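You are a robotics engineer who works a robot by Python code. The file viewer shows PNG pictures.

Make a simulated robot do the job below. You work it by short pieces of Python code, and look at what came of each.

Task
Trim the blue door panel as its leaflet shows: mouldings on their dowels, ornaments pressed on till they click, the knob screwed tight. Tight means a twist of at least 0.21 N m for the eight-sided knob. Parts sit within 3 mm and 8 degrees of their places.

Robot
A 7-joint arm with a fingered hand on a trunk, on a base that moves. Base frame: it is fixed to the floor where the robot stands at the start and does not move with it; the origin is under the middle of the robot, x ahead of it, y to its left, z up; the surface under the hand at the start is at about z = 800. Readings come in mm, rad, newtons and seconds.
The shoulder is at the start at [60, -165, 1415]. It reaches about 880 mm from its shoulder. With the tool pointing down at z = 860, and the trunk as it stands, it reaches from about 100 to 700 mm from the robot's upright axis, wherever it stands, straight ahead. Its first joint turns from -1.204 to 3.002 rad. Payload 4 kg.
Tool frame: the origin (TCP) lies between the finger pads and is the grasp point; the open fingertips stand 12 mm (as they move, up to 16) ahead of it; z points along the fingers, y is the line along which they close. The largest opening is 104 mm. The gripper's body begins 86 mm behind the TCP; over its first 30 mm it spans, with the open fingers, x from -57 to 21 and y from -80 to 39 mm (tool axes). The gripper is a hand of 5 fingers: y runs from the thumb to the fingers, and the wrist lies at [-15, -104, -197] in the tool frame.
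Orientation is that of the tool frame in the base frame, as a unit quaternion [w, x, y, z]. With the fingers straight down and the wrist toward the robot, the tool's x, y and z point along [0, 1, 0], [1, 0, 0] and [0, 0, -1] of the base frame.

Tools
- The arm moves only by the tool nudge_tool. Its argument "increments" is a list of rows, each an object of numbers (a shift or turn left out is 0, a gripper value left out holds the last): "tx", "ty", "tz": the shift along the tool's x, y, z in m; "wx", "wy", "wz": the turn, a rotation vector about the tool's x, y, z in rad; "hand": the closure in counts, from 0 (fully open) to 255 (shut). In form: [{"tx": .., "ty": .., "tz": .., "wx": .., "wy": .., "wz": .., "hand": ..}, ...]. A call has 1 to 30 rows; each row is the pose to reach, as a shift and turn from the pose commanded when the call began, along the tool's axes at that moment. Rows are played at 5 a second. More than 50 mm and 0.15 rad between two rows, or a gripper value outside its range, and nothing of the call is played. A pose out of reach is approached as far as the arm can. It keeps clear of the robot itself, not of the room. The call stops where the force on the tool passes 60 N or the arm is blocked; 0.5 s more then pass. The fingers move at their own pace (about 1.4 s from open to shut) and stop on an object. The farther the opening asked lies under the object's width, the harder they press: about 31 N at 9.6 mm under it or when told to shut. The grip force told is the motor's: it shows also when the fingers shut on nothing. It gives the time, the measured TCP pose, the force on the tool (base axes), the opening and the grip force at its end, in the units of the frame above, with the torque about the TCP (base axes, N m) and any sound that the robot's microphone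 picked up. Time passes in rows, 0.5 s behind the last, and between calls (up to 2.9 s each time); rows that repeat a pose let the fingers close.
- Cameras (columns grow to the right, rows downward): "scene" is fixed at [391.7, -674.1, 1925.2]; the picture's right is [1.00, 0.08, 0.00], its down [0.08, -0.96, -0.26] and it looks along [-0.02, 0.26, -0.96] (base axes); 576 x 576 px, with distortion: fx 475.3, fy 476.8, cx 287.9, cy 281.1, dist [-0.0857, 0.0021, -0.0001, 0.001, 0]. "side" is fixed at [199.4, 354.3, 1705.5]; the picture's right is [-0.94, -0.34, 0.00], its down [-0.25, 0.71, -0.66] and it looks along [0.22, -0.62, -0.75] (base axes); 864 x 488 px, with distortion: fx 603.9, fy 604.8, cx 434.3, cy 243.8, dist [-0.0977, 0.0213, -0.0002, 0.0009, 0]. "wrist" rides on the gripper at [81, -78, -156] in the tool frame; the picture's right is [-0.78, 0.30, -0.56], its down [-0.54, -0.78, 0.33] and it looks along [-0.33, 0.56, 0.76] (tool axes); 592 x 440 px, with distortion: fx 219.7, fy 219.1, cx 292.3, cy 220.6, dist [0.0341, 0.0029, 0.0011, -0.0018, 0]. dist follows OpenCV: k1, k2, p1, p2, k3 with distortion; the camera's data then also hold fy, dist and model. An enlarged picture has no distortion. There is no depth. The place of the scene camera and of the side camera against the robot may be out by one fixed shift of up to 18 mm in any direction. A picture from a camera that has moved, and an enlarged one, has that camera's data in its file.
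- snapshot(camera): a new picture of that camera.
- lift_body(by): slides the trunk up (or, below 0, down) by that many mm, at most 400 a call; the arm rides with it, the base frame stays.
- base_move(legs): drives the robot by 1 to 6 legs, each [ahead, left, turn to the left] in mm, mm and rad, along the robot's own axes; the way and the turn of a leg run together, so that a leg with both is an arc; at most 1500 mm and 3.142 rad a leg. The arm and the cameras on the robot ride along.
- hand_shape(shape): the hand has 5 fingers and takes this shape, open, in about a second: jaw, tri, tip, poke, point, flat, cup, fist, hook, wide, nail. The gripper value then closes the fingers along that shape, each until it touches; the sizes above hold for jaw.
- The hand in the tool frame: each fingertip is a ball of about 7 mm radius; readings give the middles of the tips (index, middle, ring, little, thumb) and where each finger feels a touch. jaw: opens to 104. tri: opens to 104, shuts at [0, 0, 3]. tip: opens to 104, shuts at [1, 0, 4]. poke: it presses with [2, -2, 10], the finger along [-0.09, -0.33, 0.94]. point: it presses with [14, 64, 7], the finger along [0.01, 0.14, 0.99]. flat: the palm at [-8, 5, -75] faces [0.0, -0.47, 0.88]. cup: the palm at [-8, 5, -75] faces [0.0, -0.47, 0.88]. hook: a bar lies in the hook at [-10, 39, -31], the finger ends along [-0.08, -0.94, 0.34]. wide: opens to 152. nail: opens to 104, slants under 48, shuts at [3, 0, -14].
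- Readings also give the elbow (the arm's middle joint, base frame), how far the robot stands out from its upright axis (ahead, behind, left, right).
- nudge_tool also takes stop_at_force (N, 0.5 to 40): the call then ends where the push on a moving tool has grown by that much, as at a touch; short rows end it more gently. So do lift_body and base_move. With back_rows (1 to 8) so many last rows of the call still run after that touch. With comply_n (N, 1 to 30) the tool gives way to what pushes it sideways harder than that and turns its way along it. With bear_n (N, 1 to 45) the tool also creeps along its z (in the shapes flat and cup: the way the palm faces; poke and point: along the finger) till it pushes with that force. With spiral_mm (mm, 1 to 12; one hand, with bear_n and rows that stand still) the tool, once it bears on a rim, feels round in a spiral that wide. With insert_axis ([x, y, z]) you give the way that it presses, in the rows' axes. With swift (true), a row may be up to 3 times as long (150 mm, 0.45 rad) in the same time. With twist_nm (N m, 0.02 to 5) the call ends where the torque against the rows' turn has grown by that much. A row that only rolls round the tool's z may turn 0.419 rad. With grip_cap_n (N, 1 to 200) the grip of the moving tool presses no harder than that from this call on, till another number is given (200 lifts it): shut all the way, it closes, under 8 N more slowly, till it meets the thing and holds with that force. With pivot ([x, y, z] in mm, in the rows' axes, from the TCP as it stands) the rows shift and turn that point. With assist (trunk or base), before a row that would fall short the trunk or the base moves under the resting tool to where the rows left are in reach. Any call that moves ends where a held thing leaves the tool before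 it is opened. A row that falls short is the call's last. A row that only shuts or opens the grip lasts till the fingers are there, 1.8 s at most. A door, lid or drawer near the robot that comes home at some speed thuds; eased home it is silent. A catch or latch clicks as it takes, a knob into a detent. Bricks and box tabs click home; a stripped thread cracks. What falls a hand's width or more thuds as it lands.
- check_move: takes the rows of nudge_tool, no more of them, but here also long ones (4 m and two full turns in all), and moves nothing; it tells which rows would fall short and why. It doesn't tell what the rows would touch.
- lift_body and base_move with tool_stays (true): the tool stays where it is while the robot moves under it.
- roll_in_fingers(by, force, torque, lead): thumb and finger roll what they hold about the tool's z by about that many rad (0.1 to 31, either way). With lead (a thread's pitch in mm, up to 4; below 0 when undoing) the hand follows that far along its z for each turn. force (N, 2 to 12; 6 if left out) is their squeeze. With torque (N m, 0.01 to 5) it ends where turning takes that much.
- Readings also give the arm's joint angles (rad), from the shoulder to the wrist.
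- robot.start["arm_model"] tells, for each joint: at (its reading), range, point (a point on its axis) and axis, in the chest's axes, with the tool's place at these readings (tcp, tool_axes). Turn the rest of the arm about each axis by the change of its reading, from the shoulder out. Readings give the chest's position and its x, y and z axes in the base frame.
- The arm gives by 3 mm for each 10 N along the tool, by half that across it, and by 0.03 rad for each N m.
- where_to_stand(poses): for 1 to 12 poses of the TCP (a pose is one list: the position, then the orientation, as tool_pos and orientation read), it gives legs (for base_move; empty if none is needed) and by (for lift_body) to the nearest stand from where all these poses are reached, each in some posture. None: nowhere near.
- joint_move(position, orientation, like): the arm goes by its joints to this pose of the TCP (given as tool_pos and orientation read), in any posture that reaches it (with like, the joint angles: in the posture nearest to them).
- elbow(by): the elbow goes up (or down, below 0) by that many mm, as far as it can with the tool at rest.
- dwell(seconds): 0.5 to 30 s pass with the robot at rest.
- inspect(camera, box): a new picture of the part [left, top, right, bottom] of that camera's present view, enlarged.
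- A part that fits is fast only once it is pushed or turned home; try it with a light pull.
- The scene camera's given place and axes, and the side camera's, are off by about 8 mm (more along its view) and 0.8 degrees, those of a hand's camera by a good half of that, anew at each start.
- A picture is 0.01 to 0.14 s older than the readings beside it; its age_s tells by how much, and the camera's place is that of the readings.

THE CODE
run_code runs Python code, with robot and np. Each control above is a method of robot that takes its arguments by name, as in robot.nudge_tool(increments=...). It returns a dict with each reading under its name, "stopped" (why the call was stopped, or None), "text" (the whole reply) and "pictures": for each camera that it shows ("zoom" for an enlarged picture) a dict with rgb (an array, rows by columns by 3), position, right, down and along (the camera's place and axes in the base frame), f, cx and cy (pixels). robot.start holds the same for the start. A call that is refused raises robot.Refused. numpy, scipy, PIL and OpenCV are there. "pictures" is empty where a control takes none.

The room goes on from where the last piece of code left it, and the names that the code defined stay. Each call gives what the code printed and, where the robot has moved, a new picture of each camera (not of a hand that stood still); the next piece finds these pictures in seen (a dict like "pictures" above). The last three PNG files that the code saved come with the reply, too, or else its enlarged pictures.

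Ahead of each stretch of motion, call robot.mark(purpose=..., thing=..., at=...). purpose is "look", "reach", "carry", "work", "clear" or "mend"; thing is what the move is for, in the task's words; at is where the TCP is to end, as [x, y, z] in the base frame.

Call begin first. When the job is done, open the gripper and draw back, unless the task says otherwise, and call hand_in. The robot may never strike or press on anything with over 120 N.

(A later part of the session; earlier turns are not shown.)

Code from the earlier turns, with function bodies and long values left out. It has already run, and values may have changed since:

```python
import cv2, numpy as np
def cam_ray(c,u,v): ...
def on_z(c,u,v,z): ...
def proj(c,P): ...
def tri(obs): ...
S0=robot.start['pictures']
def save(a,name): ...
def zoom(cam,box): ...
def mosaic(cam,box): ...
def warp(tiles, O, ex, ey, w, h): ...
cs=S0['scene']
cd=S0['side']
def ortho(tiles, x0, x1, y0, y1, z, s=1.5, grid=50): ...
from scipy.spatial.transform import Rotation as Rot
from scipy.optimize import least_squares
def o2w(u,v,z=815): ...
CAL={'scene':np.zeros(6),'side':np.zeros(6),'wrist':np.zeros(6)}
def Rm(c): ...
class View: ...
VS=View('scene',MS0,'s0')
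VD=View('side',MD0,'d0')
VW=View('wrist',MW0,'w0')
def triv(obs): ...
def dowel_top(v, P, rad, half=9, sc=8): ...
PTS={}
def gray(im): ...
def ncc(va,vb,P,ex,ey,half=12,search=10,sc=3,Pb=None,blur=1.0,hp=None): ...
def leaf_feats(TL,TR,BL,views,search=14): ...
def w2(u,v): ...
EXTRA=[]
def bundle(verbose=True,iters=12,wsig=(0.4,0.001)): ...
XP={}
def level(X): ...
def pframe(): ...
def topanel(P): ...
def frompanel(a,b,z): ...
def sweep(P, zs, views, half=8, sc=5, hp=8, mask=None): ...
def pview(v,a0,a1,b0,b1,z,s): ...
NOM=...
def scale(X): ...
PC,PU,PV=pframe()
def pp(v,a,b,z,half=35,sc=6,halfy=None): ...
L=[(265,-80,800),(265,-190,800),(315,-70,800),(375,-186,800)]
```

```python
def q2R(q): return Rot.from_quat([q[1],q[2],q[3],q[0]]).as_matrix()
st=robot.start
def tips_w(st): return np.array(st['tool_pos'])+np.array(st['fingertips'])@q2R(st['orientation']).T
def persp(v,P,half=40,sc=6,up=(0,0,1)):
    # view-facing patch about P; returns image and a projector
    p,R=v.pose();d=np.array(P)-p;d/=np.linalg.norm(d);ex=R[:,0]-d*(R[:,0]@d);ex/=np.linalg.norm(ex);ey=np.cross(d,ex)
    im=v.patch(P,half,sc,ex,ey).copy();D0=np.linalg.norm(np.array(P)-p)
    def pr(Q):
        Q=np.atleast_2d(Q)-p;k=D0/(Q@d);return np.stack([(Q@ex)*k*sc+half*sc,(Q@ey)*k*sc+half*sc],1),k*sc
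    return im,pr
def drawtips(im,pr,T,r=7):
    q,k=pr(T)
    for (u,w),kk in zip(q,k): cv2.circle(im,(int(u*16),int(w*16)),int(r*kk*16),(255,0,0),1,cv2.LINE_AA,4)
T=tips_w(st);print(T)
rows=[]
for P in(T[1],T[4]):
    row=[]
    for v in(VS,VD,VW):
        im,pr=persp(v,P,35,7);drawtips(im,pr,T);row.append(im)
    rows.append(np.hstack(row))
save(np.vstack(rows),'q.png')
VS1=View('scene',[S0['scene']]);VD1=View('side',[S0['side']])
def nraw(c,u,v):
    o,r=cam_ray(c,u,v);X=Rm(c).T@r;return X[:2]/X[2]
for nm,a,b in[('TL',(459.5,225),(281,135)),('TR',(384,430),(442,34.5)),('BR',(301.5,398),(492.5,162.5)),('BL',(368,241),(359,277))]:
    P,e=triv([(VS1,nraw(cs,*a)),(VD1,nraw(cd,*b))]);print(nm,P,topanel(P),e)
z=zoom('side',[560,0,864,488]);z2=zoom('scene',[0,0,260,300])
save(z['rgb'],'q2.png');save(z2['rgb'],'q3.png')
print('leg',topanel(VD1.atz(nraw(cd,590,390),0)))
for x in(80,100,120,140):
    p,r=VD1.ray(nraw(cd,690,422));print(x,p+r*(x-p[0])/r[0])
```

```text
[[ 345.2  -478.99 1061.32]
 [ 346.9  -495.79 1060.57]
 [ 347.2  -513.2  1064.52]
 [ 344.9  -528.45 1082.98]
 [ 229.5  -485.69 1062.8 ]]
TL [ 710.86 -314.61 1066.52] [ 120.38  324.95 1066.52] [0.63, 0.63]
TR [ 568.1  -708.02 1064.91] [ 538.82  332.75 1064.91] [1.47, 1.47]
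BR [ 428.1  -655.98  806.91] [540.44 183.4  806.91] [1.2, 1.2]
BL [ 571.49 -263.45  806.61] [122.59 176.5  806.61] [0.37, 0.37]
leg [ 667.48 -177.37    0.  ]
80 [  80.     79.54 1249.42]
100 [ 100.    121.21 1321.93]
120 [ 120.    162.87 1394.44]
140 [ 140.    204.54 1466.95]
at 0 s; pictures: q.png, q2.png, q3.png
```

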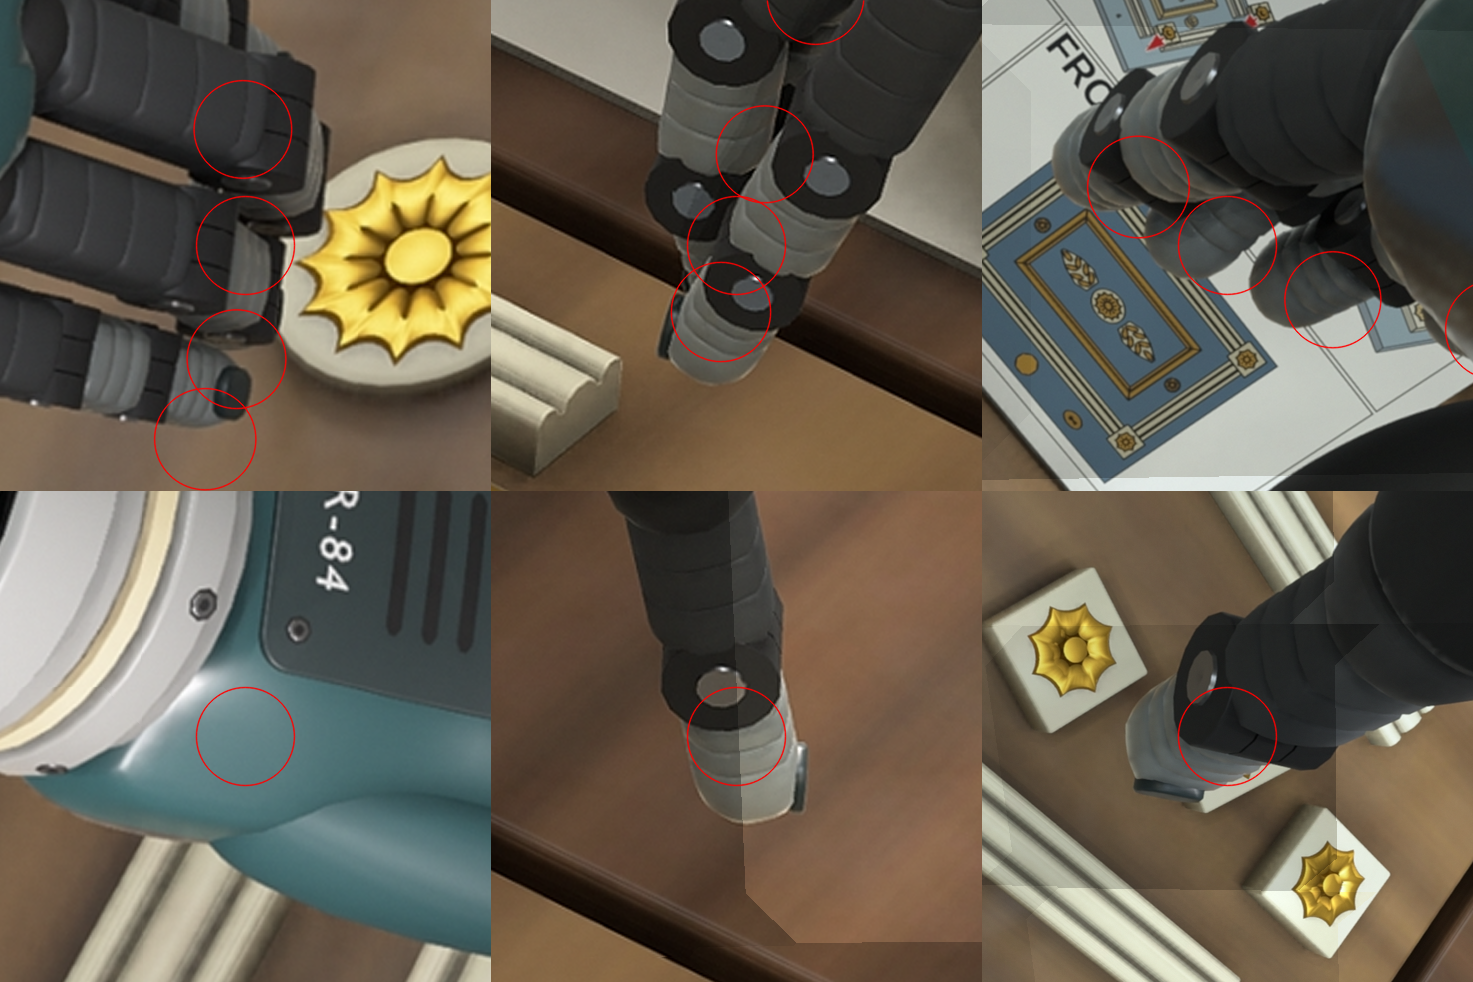

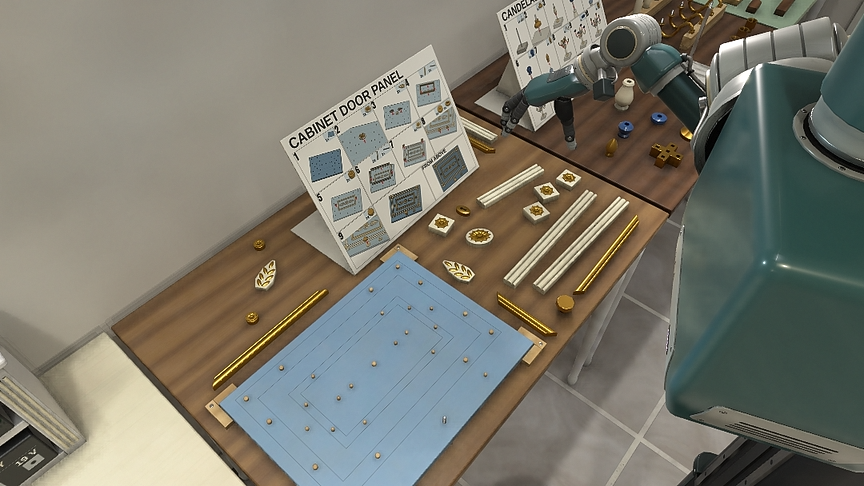

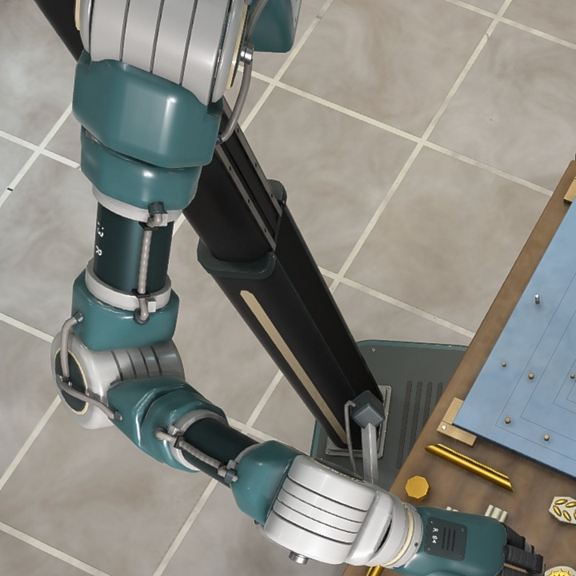

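```python
def persp_n(v,P,dx,dy):
    p,R=v.pose();d=np.array(P)-p;d/=np.linalg.norm(d);ex=R[:,0]-d*(R[:,0]@d);ex/=np.linalg.norm(ex);ey=np.cross(d,ex)
    return v.n(np.array(P)+ex*dx+ey*dy)[0]
TIPOBS=[(VD,T[4],persp_n(VD,T[4],0.9,5.6)),(VW,T[4],persp_n(VW,T[4],-7.4,1.3)),(VD,T[0],persp_n(VD,T[0],0,3.6)),(VW,T[0],persp_n(VW,T[0],-5.4,-3.4)),
 (VW,T[1],persp_n(VW,T[1],-4.6,-2.4)),(VW,T[2],persp_n(VW,T[2],-4.9,-2.7)),(VS,T[3],persp_n(VS,T[3],0,-7.5))]
import inspect as _i
ZOBS=[]
def bundle(verbose=True,iters=15,wsig=(0.4,0.001),tipsig=1.5):
    keys=list(PTS);views=[]
    for k in keys:
        for v,n in PTS[k]:
            if v not in views: views.append(v)
    wv=[v for v in views if v.cam=='wrist']
    cams=['scene','side','wrist'];nc=18+3+6*len(wv)
    X0=np.array([XP[k] if k in XP else triv(PTS[k])[0] for k in keys])
    x0=np.concatenate([CAL[c] for c in cams]+[np.zeros(3)]+[v.d for v in wv]+[X0.ravel()])
    by={v:([],[]) for v in views}
    for i,k in enumerate(keys):
        for v,n in PTS[k]: by[v][0].append(i);by[v][1].append(n)
    by={v:(np.array(a),np.array(b)) for v,(a,b) in by.items()}
    def res(x,split=False):
        cal={c:x[6*i:6*i+6] for i,c in enumerate(cams)};sh=x[18:21];X=x[nc:].reshape(-1,3);out=[];po={}
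        for v in views:
            d=x[21+6*wv.index(v):27+6*wv.index(v)] if v.cam=='wrist' else np.zeros(6)
            p,R=po[v]=v.pose(cal[v.cam],d);Y=(X[by[v][0]]-p)@R
            out.append(((Y[:,:2]/Y[:,2:]-by[v][1])*Y[:,2:]/0.2).ravel())
        tp=[]
        for v,P,n in TIPOBS:
            p,R=po[v];Y=(P-p)@R;tp.append((Y[:2]/Y[2]-n)*Y[2])
        if split: return out,tp
        out=[o/(1+(o/3)**2)**0.25 for o in out]+[t/tipsig for t in tp]
        for c,v in(('scene',VS),('side',VD)):
            out.append((v.R0@cal[c][:3]-sh)/6);out.append(cal[c][3:]/0.009)
        out.append(sh/10);out.append(cal['wrist'][:3]/3.5);out.append(cal['wrist'][3:]/0.005)
        for i in range(len(wv)):
            d=x[21+6*i:27+6*i];out.append(d[:3]/wsig[0]);out.append(d[3:]/wsig[1])
        XD=dict(zip(keys,X))
        for f in EXTRA: out.append(np.atleast_1d(f(XD)))
        return np.concatenate(out)
    sc=np.ones(len(x0))
    for i in range(3): sc[6*i+3:6*i+6]=1e-3
    for i in range(len(wv)): sc[24+6*i:27+6*i]=1e-3
    s=least_squares(res,x0,x_scale=sc,max_nfev=iters,method='trf');x=s.x
    for i,c in enumerate(cams): CAL[c]=x[6*i:6*i+6].copy()
    for i,v in enumerate(wv): v.d=x[21+6*i:27+6*i].copy()
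    XP.update(dict(zip(keys,x[nc:].reshape(-1,3))))
    global PC,PU,PV,ZP,ZT
    PC,PU,PV=pframe();ZP=np.mean([XP['dow%d'%i][2] for i in range(11)])-5.1;ZT=ZP-18
    if verbose:
        o_,tp=res(x,True)
        for v,o in zip(views,o_): print(v.name,len(o)//2,'rms %.2f max %.2f'%(np.sqrt((o**2).mean())*.2,abs(o).max()*.2),v.d*[1,1,1,1e3,1e3,1e3] if v.cam=='wrist' else '')
        for c in cams: print(c,CAL[c]*[1,1,1,1e3,1e3,1e3])
        print('tips',np.array(tp).ravel().round(1));print('PC',PC,'ang %.2f'%np.degrees(np.arctan2(PV[1],PV[0])),'ZP %.2f'%ZP)
    return s
s=bundle()
print('panel',sweep(frompanel(125,55,ZP),np.arange(810,826,.25),[VD,VS],half=9))
print('table',sweep(frompanel(-150,300,800),np.arange(790,810,.5),[VD,VS],half=15,sc=2,hp=12))
```

```text
s0 61 rms 0.05 max 0.17 
d0 61 rms 0.03 max 0.11 
w0 32 rms 0.05 max 0.20 [ 0.06  0.03  0.03 -0.25  0.14 -0.29]
scene [ 7.24 18.36 -4.01  0.02  3.92  9.11]
side [  1.38 -13.8   20.24  -9.49  -2.34  -2.8 ]
wrist [ 4.72  2.01  2.64 -6.28  3.62 -7.24]
tips [-0.  -1.3  1.4 -2.   0.2  0.6 -0.2  0.8 -0.7 -0.1 -0.2  0.4 -1.2  0.6]
PC [452.51 -92.62 822.99] ang -21.01 ZP 817.67
panel (array([ 459.01, -228.98,  817.75]), 0.97)
table (array([786.35, -60.18, 800.  ]), 0.99)
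at 0 s; pictures: none, as the robot has not moved
```

```python
from scipy.ndimage import map_coordinates
def ell(a,b,n=48): t=np.arange(n)*2*np.pi/n;return np.stack([a*np.cos(t),b*np.sin(t)],1)
def rect(a,b): return np.array([[a,-b],[a,b],[-a,b],[-a,-b]],float)
def gold(L,w=8): return np.array([[L-2*w,-w],[L,w],[-L,w],[-L+2*w,-w]],float)   # +y is the outer (long) side
LEAF=np.array([[35,-3],[35,3],[12,12.7],[-16.5,17.6],[-35,11],[-35,-11],[-16.5,-17.6],[12,-12.7]],float)
# model: (outline ccw, height of top edge, use top edges, use bottom edges)
MOD={'ros':(ell(28,22),11,1,1),'leaf':(LEAF,9,1,1),'block':(rect(21,21),17,1,1),'stud':(ell(11,11,32),11,1,1),'key':(ell(17,11),9,1,1),'plate':(ell(17,17),5,1,0),
 'knob':(ell(16.5,16.5,8),32,1,0),'gl':(gold(135),9,0,1),'gs':(gold(70),9,0,1),'wl':(rect(164,14),11,1,1),'ws':(rect(94,14),11,1,1)}
def Pm(a,b,th,z):
    # part pose in base frame from panel coordinates (z over the panel top)
    c,s_=np.cos(th),np.sin(th);R=np.stack([c*PU+s_*PV,-s_*PU+c*PV,[0,0,1]],1);return frompanel(a,b,ZP+z),R
def samples(poly,h,top,bot,step=2.5):
    out=[]
    for i in range(len(poly)):
        p,q=poly[i],poly[(i+1)%len(poly)];L=np.linalg.norm(q-p);t=(q-p)/L;n=max(1,int(L/step)) if L<60 else int(L/5)
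        for k in range(n):
            m=p+(q-p)*(k+.5)/n
            if L>8 and min(np.linalg.norm(m-p),np.linalg.norm(m-q))<1.2: continue
            if top: out.append([*m,h,*t,0,1])
            if bot: out.append([*m,0,*t,0,0])
    return np.array(out)
def sample_img(v,P):
    out=np.full((len(P),3),np.nan);best=np.full(len(P),2.)
    for t in v.tiles():
        q=proj(t,P);H,W=t['rgb'].shape[:2];d=np.minimum(np.minimum(q[:,0],W-1-q[:,0]),np.minimum(q[:,1],H-1-q[:,1]));m=d>best
        if m.any():
            for c in range(3): out[m,c]=map_coordinates(t['rgb'][...,c],[q[m,1],q[m,0]],order=1,output=float)
            best[m]=d[m]
    return out
def find_edges(v,P,Tn,rng,sig=0.3):
    p,R=v.pose();d=P-p;d/=np.linalg.norm(d,axis=1)[:,None];N=np.cross(Tn,d);N/=np.linalg.norm(N,axis=1)[:,None]
    ds=0.1;ss=np.arange(-rng-1,rng+1.01,ds);acc=0
    for o in(-0.6,0,0.6):
        acc=acc+sample_img(v,(P[:,None]+o*Tn[:,None]+N[:,None]*ss[None,:,None]).reshape(-1,3)).reshape(len(P),len(ss),3)/3
    from scipy.ndimage import gaussian_filter1d
    g=np.linalg.norm(gaussian_filter1d(acc,sig/ds,axis=1,order=1),axis=2)/ds
    ok=~np.isnan(g).any(1);g=np.nan_to_num(g);w=np.exp(-0.5*(ss/(rng*0.9))**2)*(abs(ss)<=rng)
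    i=(g*w).argmax(1);st_=g[np.arange(len(P)),i]
    Q=P+N*ss[i][:,None];ok&=(st_>12)&(abs(ss[i])<rng-0.05)
    return Q,ok
def fit(views,build,x0,rngs=(2.5,1.5,0.8),prior=None,vis=None):
    # build(x)->(poly,h,top,bot,origin,R)
    x=np.array(x0,float);S0_=samples(*build(x)[:4])
    def pts(x):
        poly,h,top,bot,O,R=build(x);S=samples(poly,h,top,bot)
        if len(S)!=len(S0_): S=S0_.copy();S[S[:,6]==1,2]=h
        return O+S[:,:3]@R.T,S[:,3:6]@R.T,S[:,6],np.stack([S[:,4],-S[:,3],0*S[:,3]],1)@R.T
    for rng in rngs:
        P,Tn,top,No=pts(x);obs=[]
        for v in views:
            p,R=v.pose();facing=((p-P)*No).sum(1)/np.linalg.norm(p-P,axis=1)
            m=(top==1)|(facing>0.12)
            if vis is not None: m&=vis(v,P)
            idx=np.nonzero(m)[0]
            if len(idx)==0: continue
            Q,ok=find_edges(v,P[idx],Tn[idx],rng);idx=idx[ok];Q=Q[ok]
            n=np.cross(Q-p,Tn[idx]);n/=np.linalg.norm(n,axis=1)[:,None];obs.append((idx,n,p))
        def res(x):
            P=pts(x)[0];r=np.concatenate([((P[i]-p)*n).sum(1) for i,n,p in obs])
            return np.concatenate([r,prior(x)]) if prior else r
        s=least_squares(res,x,loss='cauchy',f_scale=max(0.2,rng/5),x_scale='jac');x=s.x
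    r=s.fun;J=s.jac
    sd=np.sqrt(np.diag(np.linalg.pinv(J.T@J)))*0.3
    return x,(len(r),round(float(np.median(abs(r))),2)),sd
def overlay(v,kind,O,R,half=None,sc=5,centre=None,halfy=None,poly=None,h=None):
    pl,hh=MOD[kind][:2];pl=pl if poly is None else poly;hh=hh if h is None else h
    half=half or (abs(pl).max()+10)
    im,pr=persp(v,O+R[:,2]*hh/2 if centre is None else centre,half,sc)
    for z,col in((0,(0,255,255)),(hh,(255,0,0))):
        q=pr(O+np.c_[pl,np.full(len(pl),z)]@R.T)[0];cv2.polylines(im,[np.round(q*16).astype(np.int32)],True,col,1,cv2.LINE_AA,4)
    return im
PART={'ros':['ros',363.5,46,-0.85],'leafA':['leaf',264.5,26.5,1.62],'leafB':['leaf',7,302,0.55],'b1':['block',336,127,0.2],'b2':['block',500,-5,-0.33],'b3':['block',568,12,-0.45],'b4':['block',637,-2,0.0],
'key':['key',404,123,1.68],'studA':['stud',-74,245,0],'studB':['stud',47,379,0],'plate':['plate',585,378.5,0],'knob':['knob',327.5,-180,0.15],
'glA':['gl',-71,187,np.pi+0.012],'glB':['gl',497,-180,0.018],'gsA':['gs',263,-133,-np.pi/2-0.03],'gsB':['gs',605,257,-np.pi/2],'wlA':['wl',468,-67.5,0.018],'wlB':['wl',495,-126,-0.027],'wsA':['ws',536,88,-0.19],'wsB':['ws',646,308,np.pi/2]}
ims=[]
for nm in['ros','leafA','leafB','b1','b2','b3','b4','key','studA','knob']:
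    k,a,b,th=PART[nm];pl,h,tp,bt=MOD[k]
    def build(x): return (pl*[x[4],x[5]],x[3],tp,bt,*Pm(x[0],x[1],x[2],-18))
    x,q,sd=fit([VS,VD,VW],build,[a,b,th,h,1,1],rngs=(3,2,1.2,.8),prior=lambda x:[(x[2]-th)*0.5])
    print(nm,x[:2],np.round(np.degrees(x[2]),1),'h',x[3].round(2),'size',(abs(pl).max(0)*x[4:]*2),q);PART[nm]=[k,*x[:3]]
    ims.append(cv2.resize(overlay(VD,k,*Pm(*x[:3],-18),half=40,sc=4,poly=pl*x[4:],h=x[3]),(320,320)))
save(np.vstack([np.hstack(ims[:5]),np.hstack(ims[5:])]),'q.png')
```

```text
ros [363.24  46.63] -40.0 h 10.56 size [57.83 43.72] (199, 0.03)
leafA [263.94  26.55] 93.2 h 9.67 size [69.76 36.15] (280, 0.2)
leafB [  8.03 305.63] 29.7 h 9.37 size [66.43 35.46] (262, 0.23)
b1 [335.72 127.25] 11.6 h 16.23 size [41.66 41.73] (255, 0.02)
b2 [499.1   -4.86] -19.1 h 15.96 size [41.68 41.62] (271, 0.06)
b3 [566.51  12.78] -26.0 h 15.9 size [34.74 41.62] (190, 0.1)
b4 [635.36  -2.31] -0.7 h 16.22 size [41.79 41.67] (270, 0.1)
key [403.74 122.2 ] 98.6 h 8.65 size [33.58 21.85] (195, 0.11)
studA [-74.82 244.63] -53.7 h 8.39 size [27.44 32.98] (47, 0.18)
knob [ 326.66 -182.31] 30.8 h 25.21 size [33.23 31.63] (112, 0.14)
at 0 s; pictures: q.png
```

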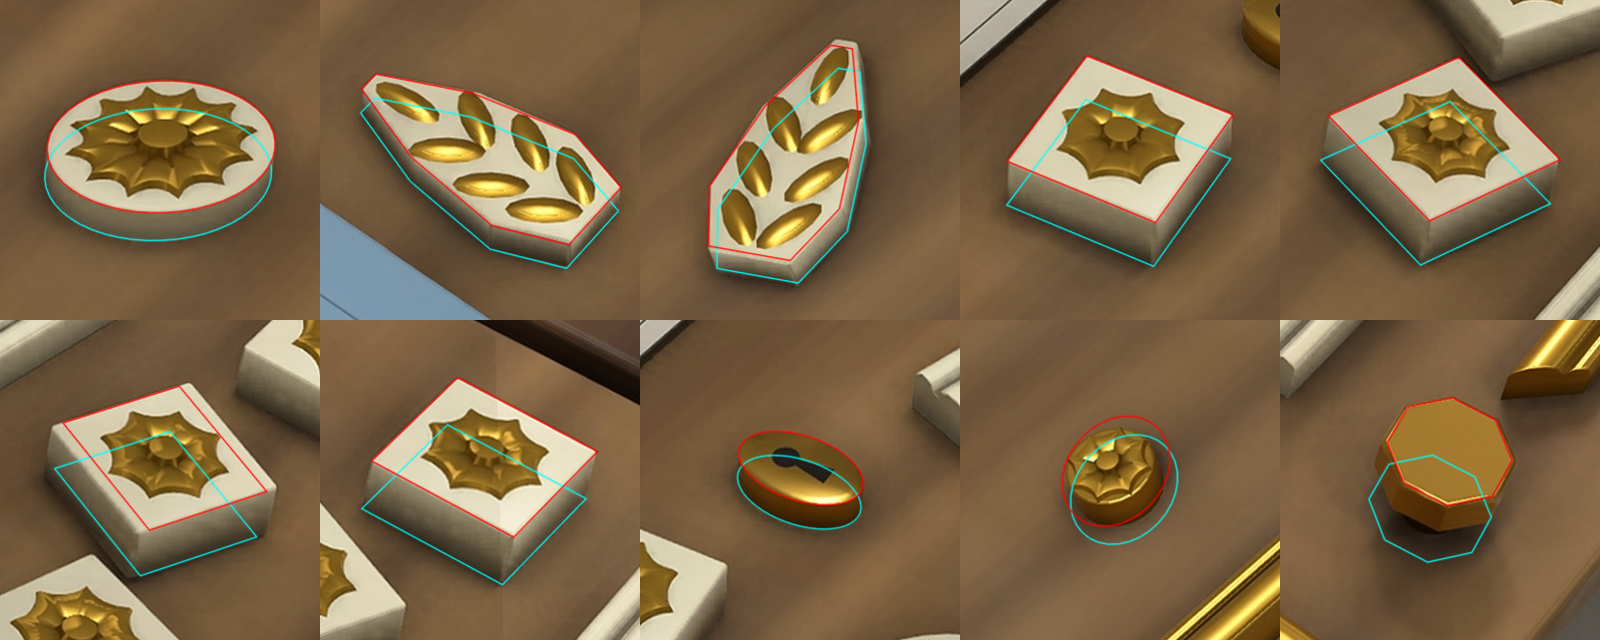

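```python
from scipy.optimize import differential_evolution
MOD['ros']=(ell(28.9,21.9),10.5,1,1);MOD['block']=(rect(20.85,20.85),16,1,1);MOD['key']=(ell(16.9,10.95),8.6,1,1)
LEAF=np.array([[34.9,-3],[34.9,3],[12,13],[-16.5,17.9],[-34.9,11.1],[-34.9,-11.1],[-16.5,-17.9],[12,-13]],float);MOD['leaf']=(LEAF,9.6,1,1)
def coarse(views,build,x0,dx,vis=None,blur=0.5):
    poly,h,top,bot,O,R=build(x0);S=samples(poly,h,top,bot);half=abs(poly).max()+18;sc=4 if half<80 else 2.5;G=[]
    for v in views:
        im,pr=persp(v,O+R[:,2]*h/2,half,sc);bad=cv2.dilate((im.sum(2)==0).astype(np.uint8),np.ones((9,9)))>0
        f=cv2.GaussianBlur(im.astype(np.float32),(0,0),blur*sc);gx=cv2.Sobel(f,-1,1,0)/8*sc;gy=cv2.Sobel(f,-1,0,1)/8*sc;gx[bad]=0;gy[bad]=0
        P=O+S[:,:3]@R.T;Tn=S[:,3:6]@R.T;No=np.stack([S[:,4],-S[:,3],0*S[:,3]],1)@R.T;p=v.pose()[0]
        m=(S[:,6]==1)|(((p-P)*No).sum(1)/np.linalg.norm(p-P,axis=1)>0.12)
        if vis is not None: m&=vis(v,P)
        t=pr(P+Tn)[0]-pr(P)[0];t/=np.linalg.norm(t,axis=1)[:,None];G.append((gx,gy,pr,m,np.stack([-t[:,1],t[:,0]],1)))
    def f(x):
        poly,h,top,bot,O,R=build(x);S2=S.copy();S2[S[:,6]==1,2]=h;P=O+S2[:,:3]@R.T;tot=0
        for gx,gy,pr,m,n in G:
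            if not m.any(): continue
            q=np.clip(np.round(pr(P[m])[0]).astype(int),0,gx.shape[0]-1)
            g=np.linalg.norm(gx[q[:,1],q[:,0]]*n[m,:1]+gy[q[:,1],q[:,0]]*n[m,1:],axis=1);tot+=np.sqrt(np.minimum(g,90)).sum()
        return -tot
    r=differential_evolution(f,[(a-d,a+d) for a,d in zip(x0,dx)],popsize=15,maxiter=40,tol=1e-3,seed=1,polish=False)
    return r.x
def locate(nm,views,z=-18,dx=(5,5,.12),free_h=False,show=True):
    k,a,b,th=PART[nm];pl,h,tp,bt=MOD[k];rnd=k in('stud','plate')
    if abs(pl).max()>60: dx=(dx[0],dx[1],dx[2]*0.3)
    def build(x): return (pl,x[3] if free_h else h,tp,bt,*Pm(x[0],x[1],th if rnd else x[2],z))
    x=coarse(views,build,[a,b,th,h],[*dx,5 if free_h else 1e-3])
    x,q,sd=fit(views,build,x,rngs=(1.2,.8),prior=lambda y,x=x:[(y[2]-x[2])*0.5,(y[3]-x[3])*.1])
    PART[nm]=[k,x[0],x[1],th if rnd else x[2]]
    if show: print(nm,x[:2],np.round(np.degrees(x[2]),2),'h',x[3].round(2),q,sd[:2])
    return x
MOD['knob']=(ell(16.5,16.5,8),26,1,0);PART['knob'][3]=0.53
ims=[]
for nm in['ros','leafA','leafB','b3','key','studA','studB','knob','plate']:
    x=locate(nm,[VS,VD,VW] if nm not in('plate','studB') else ([VS] if nm=='plate' else [VD,VS]),free_h=nm!='plate');k=PART[nm][0]
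    ims.append(cv2.resize(overlay(VD if nm!='plate' else VS,k,*Pm(*PART[nm][1:],-18),half=40,sc=4,h=x[3]),(320,320)))
ims.append(ims[-1]*0)
save(np.vstack([np.hstack(ims[:5]),np.hstack(ims[5:])]),'q.png')
ims=[]
for nm in['glA','glB','gsA','gsB','wlA','wlB','wsA','wsB']:
    x=locate(nm,[VS,VD,VW] if nm not in('wsB','gsB') else [VS,VD],free_h=nm[0]=='w');k=PART[nm][0];O,R=Pm(*PART[nm][1:],-18);L=abs(MOD[k][0]).max()-8
    ims.append(np.vstack([overlay(v,k,O,R,half=20,sc=5,centre=O+R[:,0]*L*e+[0,0,5],h=x[3]) for v in(VS,VD) for e in(-1,1)]))
save(np.hstack(ims),'q2.png')
```

```text
ros [363.24  46.63] -39.95 h 10.57 (200, 0.09) [0.04 0.04]
leafA [263.9   26.56] 93.2 h 9.63 (282, 0.2) [0.05 0.07]
leafB [  8.22 305.25] 29.72 h 9.71 (256, 0.21) [0.08 0.09]
b3 [566.51  12.8 ] -25.95 h 16.03 (197, 0.09) [0.05 0.05]
key [403.77 122.19] 98.52 h 8.61 (196, 0.1) [0.05 0.06]
studA [-75.27 245.22] -52.23 h 10.26 (141, 0.14) [0.08 0.07]
studB [ 47.64 380.27] 1.27 h 10.57 (81, 0.16) [0.09 0.15]
knob [ 326.69 -182.34] 30.88 h 25.2 (113, 0.13) [0.08 0.07]
plate [584.84 378.81] 2.27 h 5.0 (50, 0.08) [0.07 0.08]
glA [-74.63 189.22] 180.91 h 9.0 (106, 0.01) [0.16 0.04]
glB [ 502.35 -182.23] 1.44 h 9.0 (135, 0.07) [0.19 0.04]
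gsA [ 262.14 -134.54] -91.58 h 9.0 (91, 0.01) [0.04 0.2 ]
gsB [603.16 256.9 ] -89.2 h 9.0 (22, 0.01) [0.25 0.36]
wlA [467.89 -67.52] 0.97 h 11.84 (531, 0.19) [0.08 0.03]
wlB [ 494.86 -125.94] -1.62 h 12.07 (512, 0.19) [0.09 0.03]
wsA [535.97  87.67] -10.81 h 12.0 (332, 0.16) [0.07 0.04]
wsB [644.41 308.39] 89.8 h 12.3 (215, 0.08) [0.04 0.11]
at 0 s; pictures: q.png, q2.png
```

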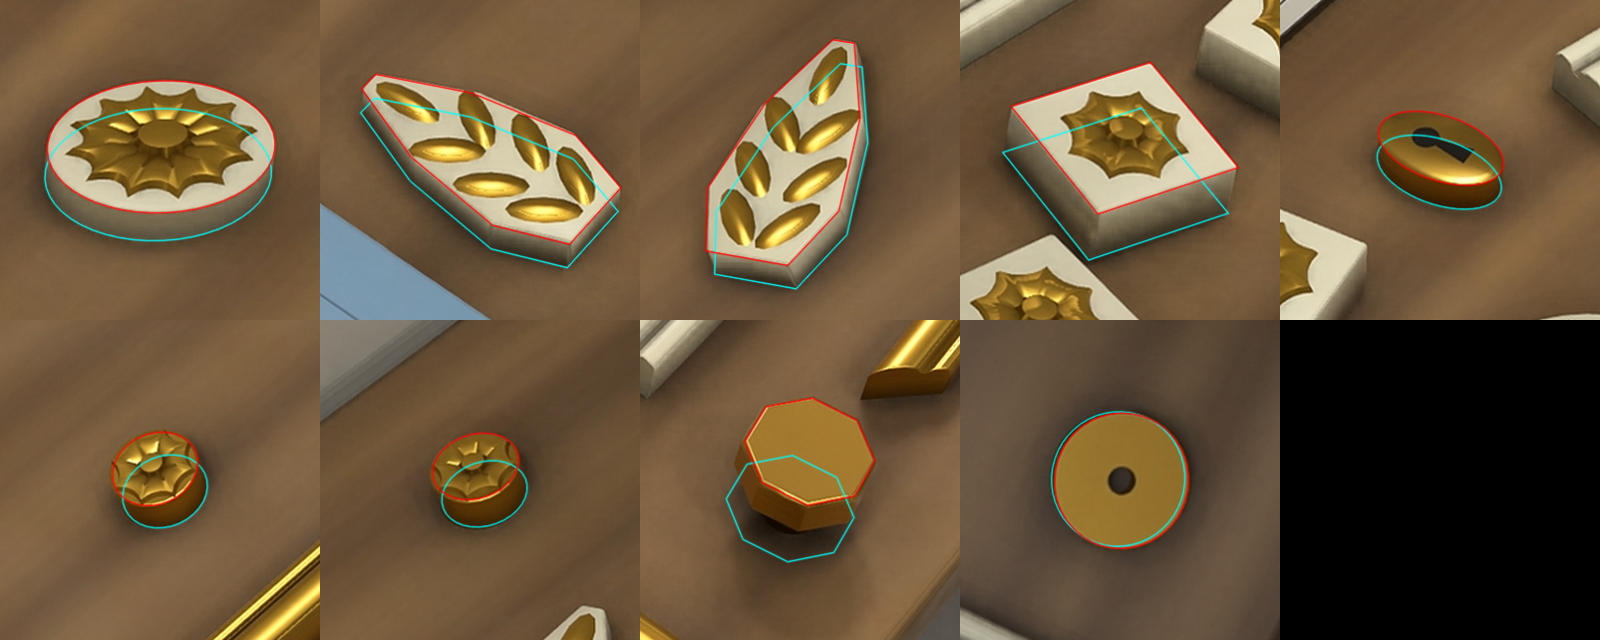

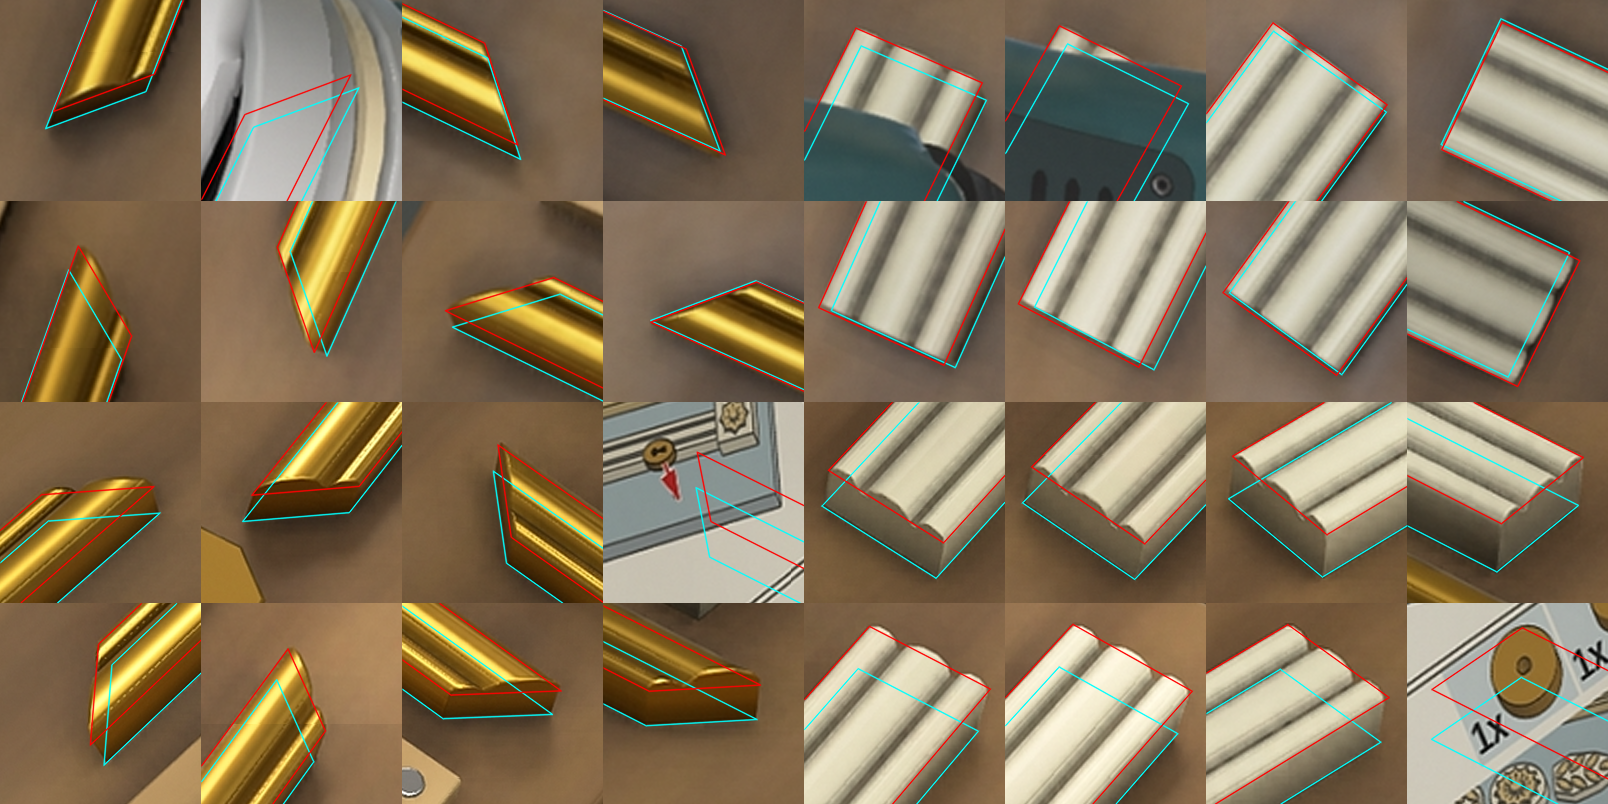

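```python
MOD['stud']=(ell(11,11,32),10.3,1,1);MOD['wl']=(rect(164,14),12,1,1);MOD['ws']=(rect(94,14),12,1,1);MOD['knob']=(ell(16.5,16.5,8),25.2,1,0)
AM=robot.start['arm_model'];Q0=np.array(AM['at']);AX=np.array(AM['axis']);AX/=np.linalg.norm(AX,axis=1)[:,None];AP=np.array(AM['point']);RG=np.array(AM['range'])
def fk(q):
    R=np.eye(3);t=np.zeros(3);pts=[]
    for i in range(7):
        pts.append(R@AP[i]+t);Ri=Rot.from_rotvec(AX[i]*(q[i]-Q0[i])).as_matrix();t=R@(AP[i]-Ri@AP[i])+t;R=R@Ri
    return R@np.array(AM['tcp'])+t,R@np.array(AM['tool_axes']).T,np.array(pts)
def Rphi(phi):
    f=np.radians(phi);y=np.cos(f)*PV-np.sin(f)*PU;z=np.array([0,0,-1.]);return np.stack([np.cross(y,z),y,z],1)
def quat(R): q=Rot.from_matrix(R).as_quat();return [float(q[3]),*map(float,q[:3])]
def ik(P,R,chest,q0,w=0.02):
    def res(q):
        p,Rq,_=fk(q);return np.r_[(p+chest-P)/200,Rot.from_matrix(Rq@R.T).as_rotvec(),(q-q0)*w*0.1]
    s=least_squares(res,np.clip(q0,RG[:,0]+.02,RG[:,1]-.02),bounds=(RG[:,0]+.01,RG[:,1]-.01));p,Rq,pts=fk(s.x)
    return s.x,np.linalg.norm(p+chest-P),pts+chest
print(fk(Q0)[0]+np.array(st['chest position']),st['tool_pos'])
print('base in panel coords',topanel([0,0,0]))
POSES={'ros':(363,47,-40),'ros>':(0,0,0),'leafA':(264,27,-87),'leafA>':(-70,0,0),'leafB':(8,305,30),'glA':(-75,189,0),'glB':(502,-182,0),'gsA':(262,-134,-90),'gsA>':(-127,18,90),'gsB':(603,257,90),'gsB>':(127,0,90),
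'studA':(-75,245,0),'studB':(48,380,0),'studB2':(48,380,-25),'stud>':(-153,0,0),'wlA':(468,-68,0),'wl>':(0,115,0),'wsA':(536,88,-11),'wsB':(644,290,90),'ws>':(-185,-25,90),'ws>r':(185,-25,90),'b4':(635,-2,0),'b>':(-185,115,45),'plate':(585,379,30),'knob':(327,-182,0),'knob>':(0,-158,0)}
for nm,(a,b,phi) in POSES.items():
    P=frompanel(a,b,815);R=Rphi(phi);W=P+R@[-15,-104,-197];o=[]
    for du,dv,dz in[(0,0,-150),(0,40,-200),(250,40,-200)]:
        ch=np.array([0,-4,1415.+dz])+PU*du+PV*dv;o.append('%4.0f'%np.linalg.norm(W-ch-[60,-160,0]))
    ch=np.array([0,-4,1235.]);q,e,pts=ik(P,R,ch,Q0)
    print(nm.ljust(7),o,q,'err %.0f'%e,'elbow',topanel(pts[3]).round())
```

```text
[ 286.9 -480.1 1069.1] [287.9, -485.5, 1064.7]
base in panel coords [  75.8  -455.63    0.  ]
ros     [' 404', ' 344', ' 361'] [-0.06  0.05  0.64  2.02 -0.19 -1.42  0.43] err 0 elbow [ 238. -333.  896.]
ros>    [' 396', ' 342', ' 525'] [-0.11 -0.34 -0.09  2.05 -0.54 -1.32  0.27] err 0 elbow [ 107. -396.  914.]
leafA   [' 432', ' 371', ' 473'] [ 0.1  -0.02  0.27  1.91 -0.75 -1.92  1.33] err 0 elbow [ 187. -292.  899.]
leafA>  [' 435', ' 386', ' 585'] [-0.03 -0.36 -0.23  1.9  -0.66 -1.34  0.44] err 0 elbow [  88. -376.  918.]
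leafB   [' 632', ' 577', ' 680'] [ 0.8   0.07  0.15  0.83  0.17 -1.02 -0.37] err 0 elbow [ 141.  -91. 1013.]
glA     [' 563', ' 511', ' 677'] [ 0.51 -0.21 -0.01  1.3  -0.46 -1.23  0.45] err 0 elbow [  76. -200.  954.]
glB     [' 404', ' 371', ' 212'] [-0.74  0.04  1.23  2.02  1.1  -1.19 -0.67] err 0 elbow [ 320. -537.  981.]
gsA     [' 321', ' 258', ' 392'] [-0.31 -0.37  0.29  2.33 -0.91 -1.77  1.28] err 0 elbow [ 127. -456.  925.]
gsA>    [' 507', ' 454', ' 619'] [ 0.34 -0.03 -0.21  1.58  0.58 -1.53 -0.89] err 0 elbow [ 149. -222.  922.]
gsB     [' 830', ' 787', ' 657'] [ 0.93  0.98 -0.01  0.12  1.04 -1.35 -2.3 ] err 74 elbow [ 413.  -87. 1139.]
gsB>    [' 437', ' 376', ' 438'] [-0.02  0.44  0.13  1.88  1.06 -1.6  -1.07] err 0 elbow [ 342. -275.  929.]
studA   [' 606', ' 555', ' 710'] [ 0.68 -0.16  0.02  1.03 -0.42 -1.13  0.48] err 0 elbow [  77. -148.  987.]
studB   [' 682', ' 628', ' 728'] [ 1.16  0.13 -0.03  0.12 -0.15 -0.65  0.38] err 6 elbow [ 134.  -29. 1120.]
studB2  [' 696', ' 643', ' 756'] [ 1.17  0.08 -0.24  0.12 -0.31 -0.81  1.04] err 15 elbow [ 115.  -34. 1121.]
stud>   [' 489', ' 446', ' 659'] [ 0.11 -0.39 -0.37  1.66 -0.73 -1.39  0.66] err 0 elbow [  63. -339.  927.]
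wlA     [' 410', ' 366', ' 242'] [-0.56  0.23  1.02  1.99  0.85 -1.21 -0.4 ] err 0 elbow [ 354. -460.  952.]
wl>     [' 474', ' 419', ' 578'] [ 0.22 -0.21  0.03  1.73 -0.41 -1.32  0.29] err 0 elbow [ 110. -280.  915.]
wsA     [' 523', ' 476', ' 357'] [-0.2   0.57  0.84  1.51  0.66 -1.15 -0.19] err 0 elbow [ 406. -308.  961.]
wsB     [' 879', ' 837', ' 702'] [ 0.93  0.99 -0.    0.12  1.03 -1.25 -2.32] err 99 elbow [ 416.  -88. 1142.]
ws>     [' 507', ' 457', ' 645'] [ 0.31 -0.14 -0.3   1.58  0.45 -1.49 -0.82] err 0 elbow [ 115. -247.  921.]
ws>r    [' 424', ' 364', ' 393'] [-0.18  0.53  0.26  1.94  1.18 -1.58 -1.14] err 0 elbow [ 384. -309.  946.]
b4      [' 561', ' 524', ' 341'] [-0.43  0.65  1.1   1.31  1.08 -1.16 -0.71] err 0 elbow [ 448. -355.  995.]
b>      [' 560', ' 511', ' 691'] [ 0.47 -0.27 -0.09  1.32 -0.03 -1.19 -0.27] err 0 elbow [  62. -218.  953.]
plate   [' 816', ' 771', ' 660'] [ 0.95  0.86  0.29  0.12  0.88 -0.74 -1.4 ] err 84 elbow [ 384.  -71. 1126.]
knob    [' 292', ' 244', ' 234'] [-0.77 -0.3   0.87  2.44  0.68 -1.11 -0.46] err 0 elbow [ 207. -576.  989.]
knob>   [' 327', ' 282', ' 488'] [-0.66 -0.39 -0.41  2.31 -0.8  -1.14  0.42] err 0 elbow [ 145. -553.  977.]
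at 0 s; pictures: none, as the robot has not moved
```

```python
from scipy.spatial.transform import Slerp
st=robot.start;HAND=0
def upd(r,show=True):
    global st;st=r
    if show:
        P=np.array(r['tool_pos']);R=q2R(r['orientation']);pp_=topanel(P)
        phi=np.degrees(np.arctan2(-R[:,1]@PU,R[:,1]@PV))
        extra=[l for l in r['text'].split('\n') if l.split(':')[0] not in('clock','tool_pos','orientation','wrist_force','torque','width','gripper_force','shape','fingertips','joint angles','elbow','trunk travel left (down, up)','robot x, y, heading','stands out','chest position','chest axes')]
        print('t%.0f uvz(%.1f %.1f %.1f) phi %.1f tilt(%.1f %.1f) F%s T%s w%.1f g%.1f'%(r['clock'],pp_[0],pp_[1],P[2]-ZP,phi,np.degrees(R[:,2]@PU),np.degrees(R[:,2]@PV),r['wrist_force'],r['torque'],r['width'],r['gripper_force']),'|',' ; '.join(extra))
    return r
def cur(): return np.array(st['tool_pos'],float),q2R(st['orientation'])
def row(P,R,hand=None,base=None):
    P0,R0=base or cur();t=R0.T@(np.array(P)-P0)/1000;w=Rot.from_matrix(R0.T@R).as_rotvec()
    d=dict(tx=t[0],ty=t[1],tz=t[2],wx=w[0],wy=w[1],wz=w[2])
    if hand is not None: d['hand']=hand
    return {k:float(v) for k,v in d.items()}
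def path(wps,v=44,w=0.14,blend=30,v0=10,v1=7,acc=12):
    # wps: (P,R,hand) ; returns poses at 5 Hz along a blended path
    P0,R0=cur();W=[(P0,R0,HAND)]
    for p in wps: W.append((np.array(p[0],float),p[1],W[-1][2] if len(p)<3 or p[2] is None else p[2]))
    X=[];ang=np.zeros(3)
    for i,(P,R,h) in enumerate(W):
        if i: 
            d=Rot.from_matrix(R0.T@R).as_rotvec()
            if np.linalg.norm(d-ang)>np.pi+0.3: d=d*(1-2*np.pi/np.linalg.norm(d))
            ang=d
        X.append(np.r_[P,ang*v/w,h])
    X=np.array(X);nrm=lambda d:np.maximum(np.linalg.norm(d[...,:3],axis=-1),np.linalg.norm(d[...,3:6],axis=-1))
    pts=[X[0]]
    for i in range(1,len(X)-1):
        l0,l1=nrm(X[i]-X[i-1]),nrm(X[i+1]-X[i]);A=X[i]+(X[i-1]-X[i])*min(.5,blend/max(l0,1e-6));B=X[i]+(X[i+1]-X[i])*min(.5,blend/max(l1,1e-6))
        for t in np.linspace(0,1,12): pts.append((1-t)**2*A+2*t*(1-t)*X[i]+t*t*B)
    pts.append(X[-1]);pts=np.array(pts);S=np.r_[0,np.cumsum(nrm(np.diff(pts,axis=0))+1e-9)];L=S[-1]
    n=1
    while True:
        k=np.arange(n);steps=np.minimum(np.minimum(v0+acc*k,v1+acc*(n-1-k)),v).astype(float)
        if steps.sum()>=L: break
        n+=1
    ss=np.cumsum(steps)*L/steps.sum();out=[]
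    for s_ in ss:
        x=np.array([np.interp(s_,S,pts[:,j]) for j in range(7)]);out.append((x[:3],R0@Rot.from_rotvec(x[3:6]*w/v).as_matrix(),x[6]))
    return out
def go(wps,check=True,keep_hand=False,pk={},**kw):
    global HAND
    ps=path(wps,**pk)
    while ps:
        part,ps=ps[:30],ps[30:];rows=[row(P,R,None if keep_hand else h) for P,R,h in part]
        if check:
            c=robot.check_move(increments=rows)
            if 'short' in c['text'].lower() and 'no row' not in c['text'].lower() and 'none' not in c['text'].lower(): print('CHECK:',c['text']);raise RuntimeError('check')
        r=upd(robot.nudge_tool(increments=rows,**kw))
        if not keep_hand: HAND=part[-1][2]
        if r['stopped']: break
    return r
def W(a,b,z): return frompanel(a,b,ZP+z)
def mark(p,t,P): robot.mark(purpose=p,thing=t,at=[round(float(x),1) for x in P])
def cnt(w): return float(np.clip(255*(1-w/104),0,255))
k,a,b,th=PART['ros']
ps=path([(W(a,b,30),Rphi(np.degrees(th)),cnt(58))]);print(len(ps))
c=robot.check_move(increments=[row(*p) for p in ps]);print(c)
```

```text
11
{'stopped': None, 'text': 'every row is in reach\nfingertips at the last pose, as now bent (base frame): [[399.0, -494.0, 846.0], [384.0, -503.0, 845.0], [369.0, -511.0, 849.0], [355.0, -517.0, 868.0], [337.0, -395.0, 847.0]]', 'every row is in reach': '', 'fingertips at the last pose, as now bent (base frame)': [[399.0, -494.0, 846.0], [384.0, -503.0, 845.0], [369.0, -511.0, 849.0], [355.0, -517.0, 868.0], [337.0, -395.0, 847.0]], 'pictures': {}}
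at 0 s; pictures: scene, wrist, side
```

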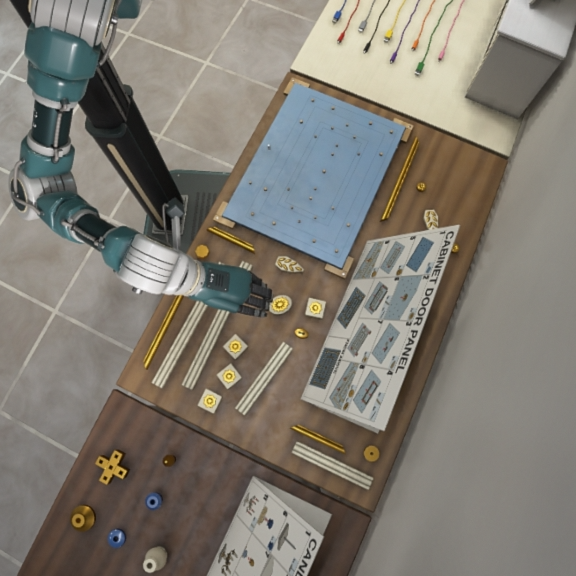

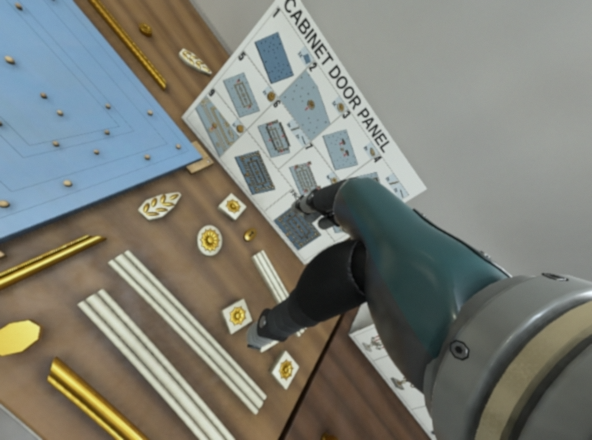

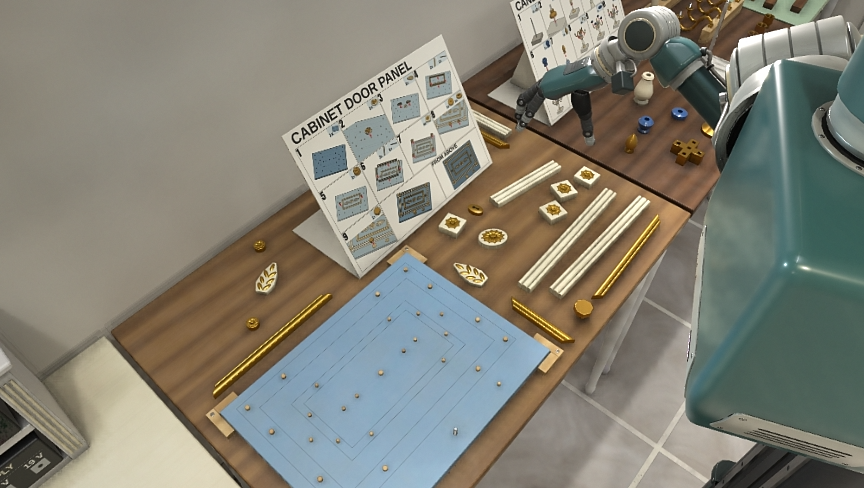

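```python
def go(wps,check=True,keep_hand=False,pk={},**kw):
    global HAND
    ps=path(wps,**pk)
    while ps:
        part,ps=ps[:30],ps[30:];rows=[row(P,R,None if keep_hand else h) for P,R,h in part]
        if check:
            c=robot.check_move(increments=rows)
            if 'every row is in reach' not in c['text']: print('CHECK:',c['text']);raise RuntimeError('check')
        r=upd(robot.nudge_tool(increments=rows,**kw))
        if not keep_hand: HAND=part[-1][2]
        if r['stopped']: break
    return r
k,a,b,th=PART['ros']
mark('reach','oval rosette',W(a,b,-5))
upd(robot.hand_shape(shape='tri'));print(st['fingertips'])
upd(robot.lift_body(by=-170));print(st['chest position'])
VW1=View('wrist',mosaic('wrist',[0,0,440,400]),'w1');ST1=st
go([(W(a,b,22),Rphi(np.degrees(th)),cnt(58))])
print(st['text'])
```

```text
t1 uvz(426.0 -12.8 246.6) phi 21.0 tilt(-0.2 -0.1) F[-0.5, -0.1, 0.3] T[0.01, 0.02, 0.01] w102.0 g0.1 | 
[[9.0, 58.1, 3.1], [-9.3, 59.3, 4.3], [-25.0, -8.4, -51.1], [-36.4, -8.7, -55.3], [-0.2, -58.4, 1.9]]
t4 uvz(422.8 -13.7 78.7) phi 21.0 tilt(-0.1 0.0) F[0.4, -0.2, 0.5] T[0.0, 0.01, -0.02] w102.0 g0.0 | 
[-1.0, -5.1, 1245.5]
t7 uvz(364.1 46.2 21.6) phi -40.0 tilt(0.0 0.0) F[0.5, -1.1, 0.0] T[0.0, -0.02, 0.01] w57.4 g0.0 | joints allow a turn about the tool's z of: [3.491, -4.189]
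clock: 6.7
tool_pos: [365.1, -449.1, 839.3]
orientation: [0.0, 0.968, 0.25, 0.0]
wrist_force: [0.5, -1.1, 0.0]
torque: [0.0, -0.02, 0.01]
width: 57.4
gripper_force: 0.0
shape: tri
fingertips: [[8.3, 35.9, 3.6], [-8.3, 35.7, 4.2], [-24.6, -7.1, -55.3], [-36.9, -8.6, -61.5], [0.0, -37.1, 2.7]]
joint angles: [-0.154, 0.222, 0.525, 2.063, -0.099, -1.501, 0.614]
elbow: [28.5, -248.6, 914.9]
joints allow a turn about the tool's z of: [3.491, -4.189]
trunk travel left (down, up): [-740.0, 170.0]
robot x, y, heading: [-0.1, -1.7, -0.0]
stands out: [409.0, 240.0, 240.0, 518.0]
chest position: [0.8, -3.5, 1244.8]
chest axes: [[1.0, 0.0, -0.0008], [0.0, 1.0, 0.0028], [0.0008, -0.0028, 1.0]]
at 7 s; pictures: scene, wrist, side, 160_zoom.png, 161_zoom.png, 162_zoom.png
```

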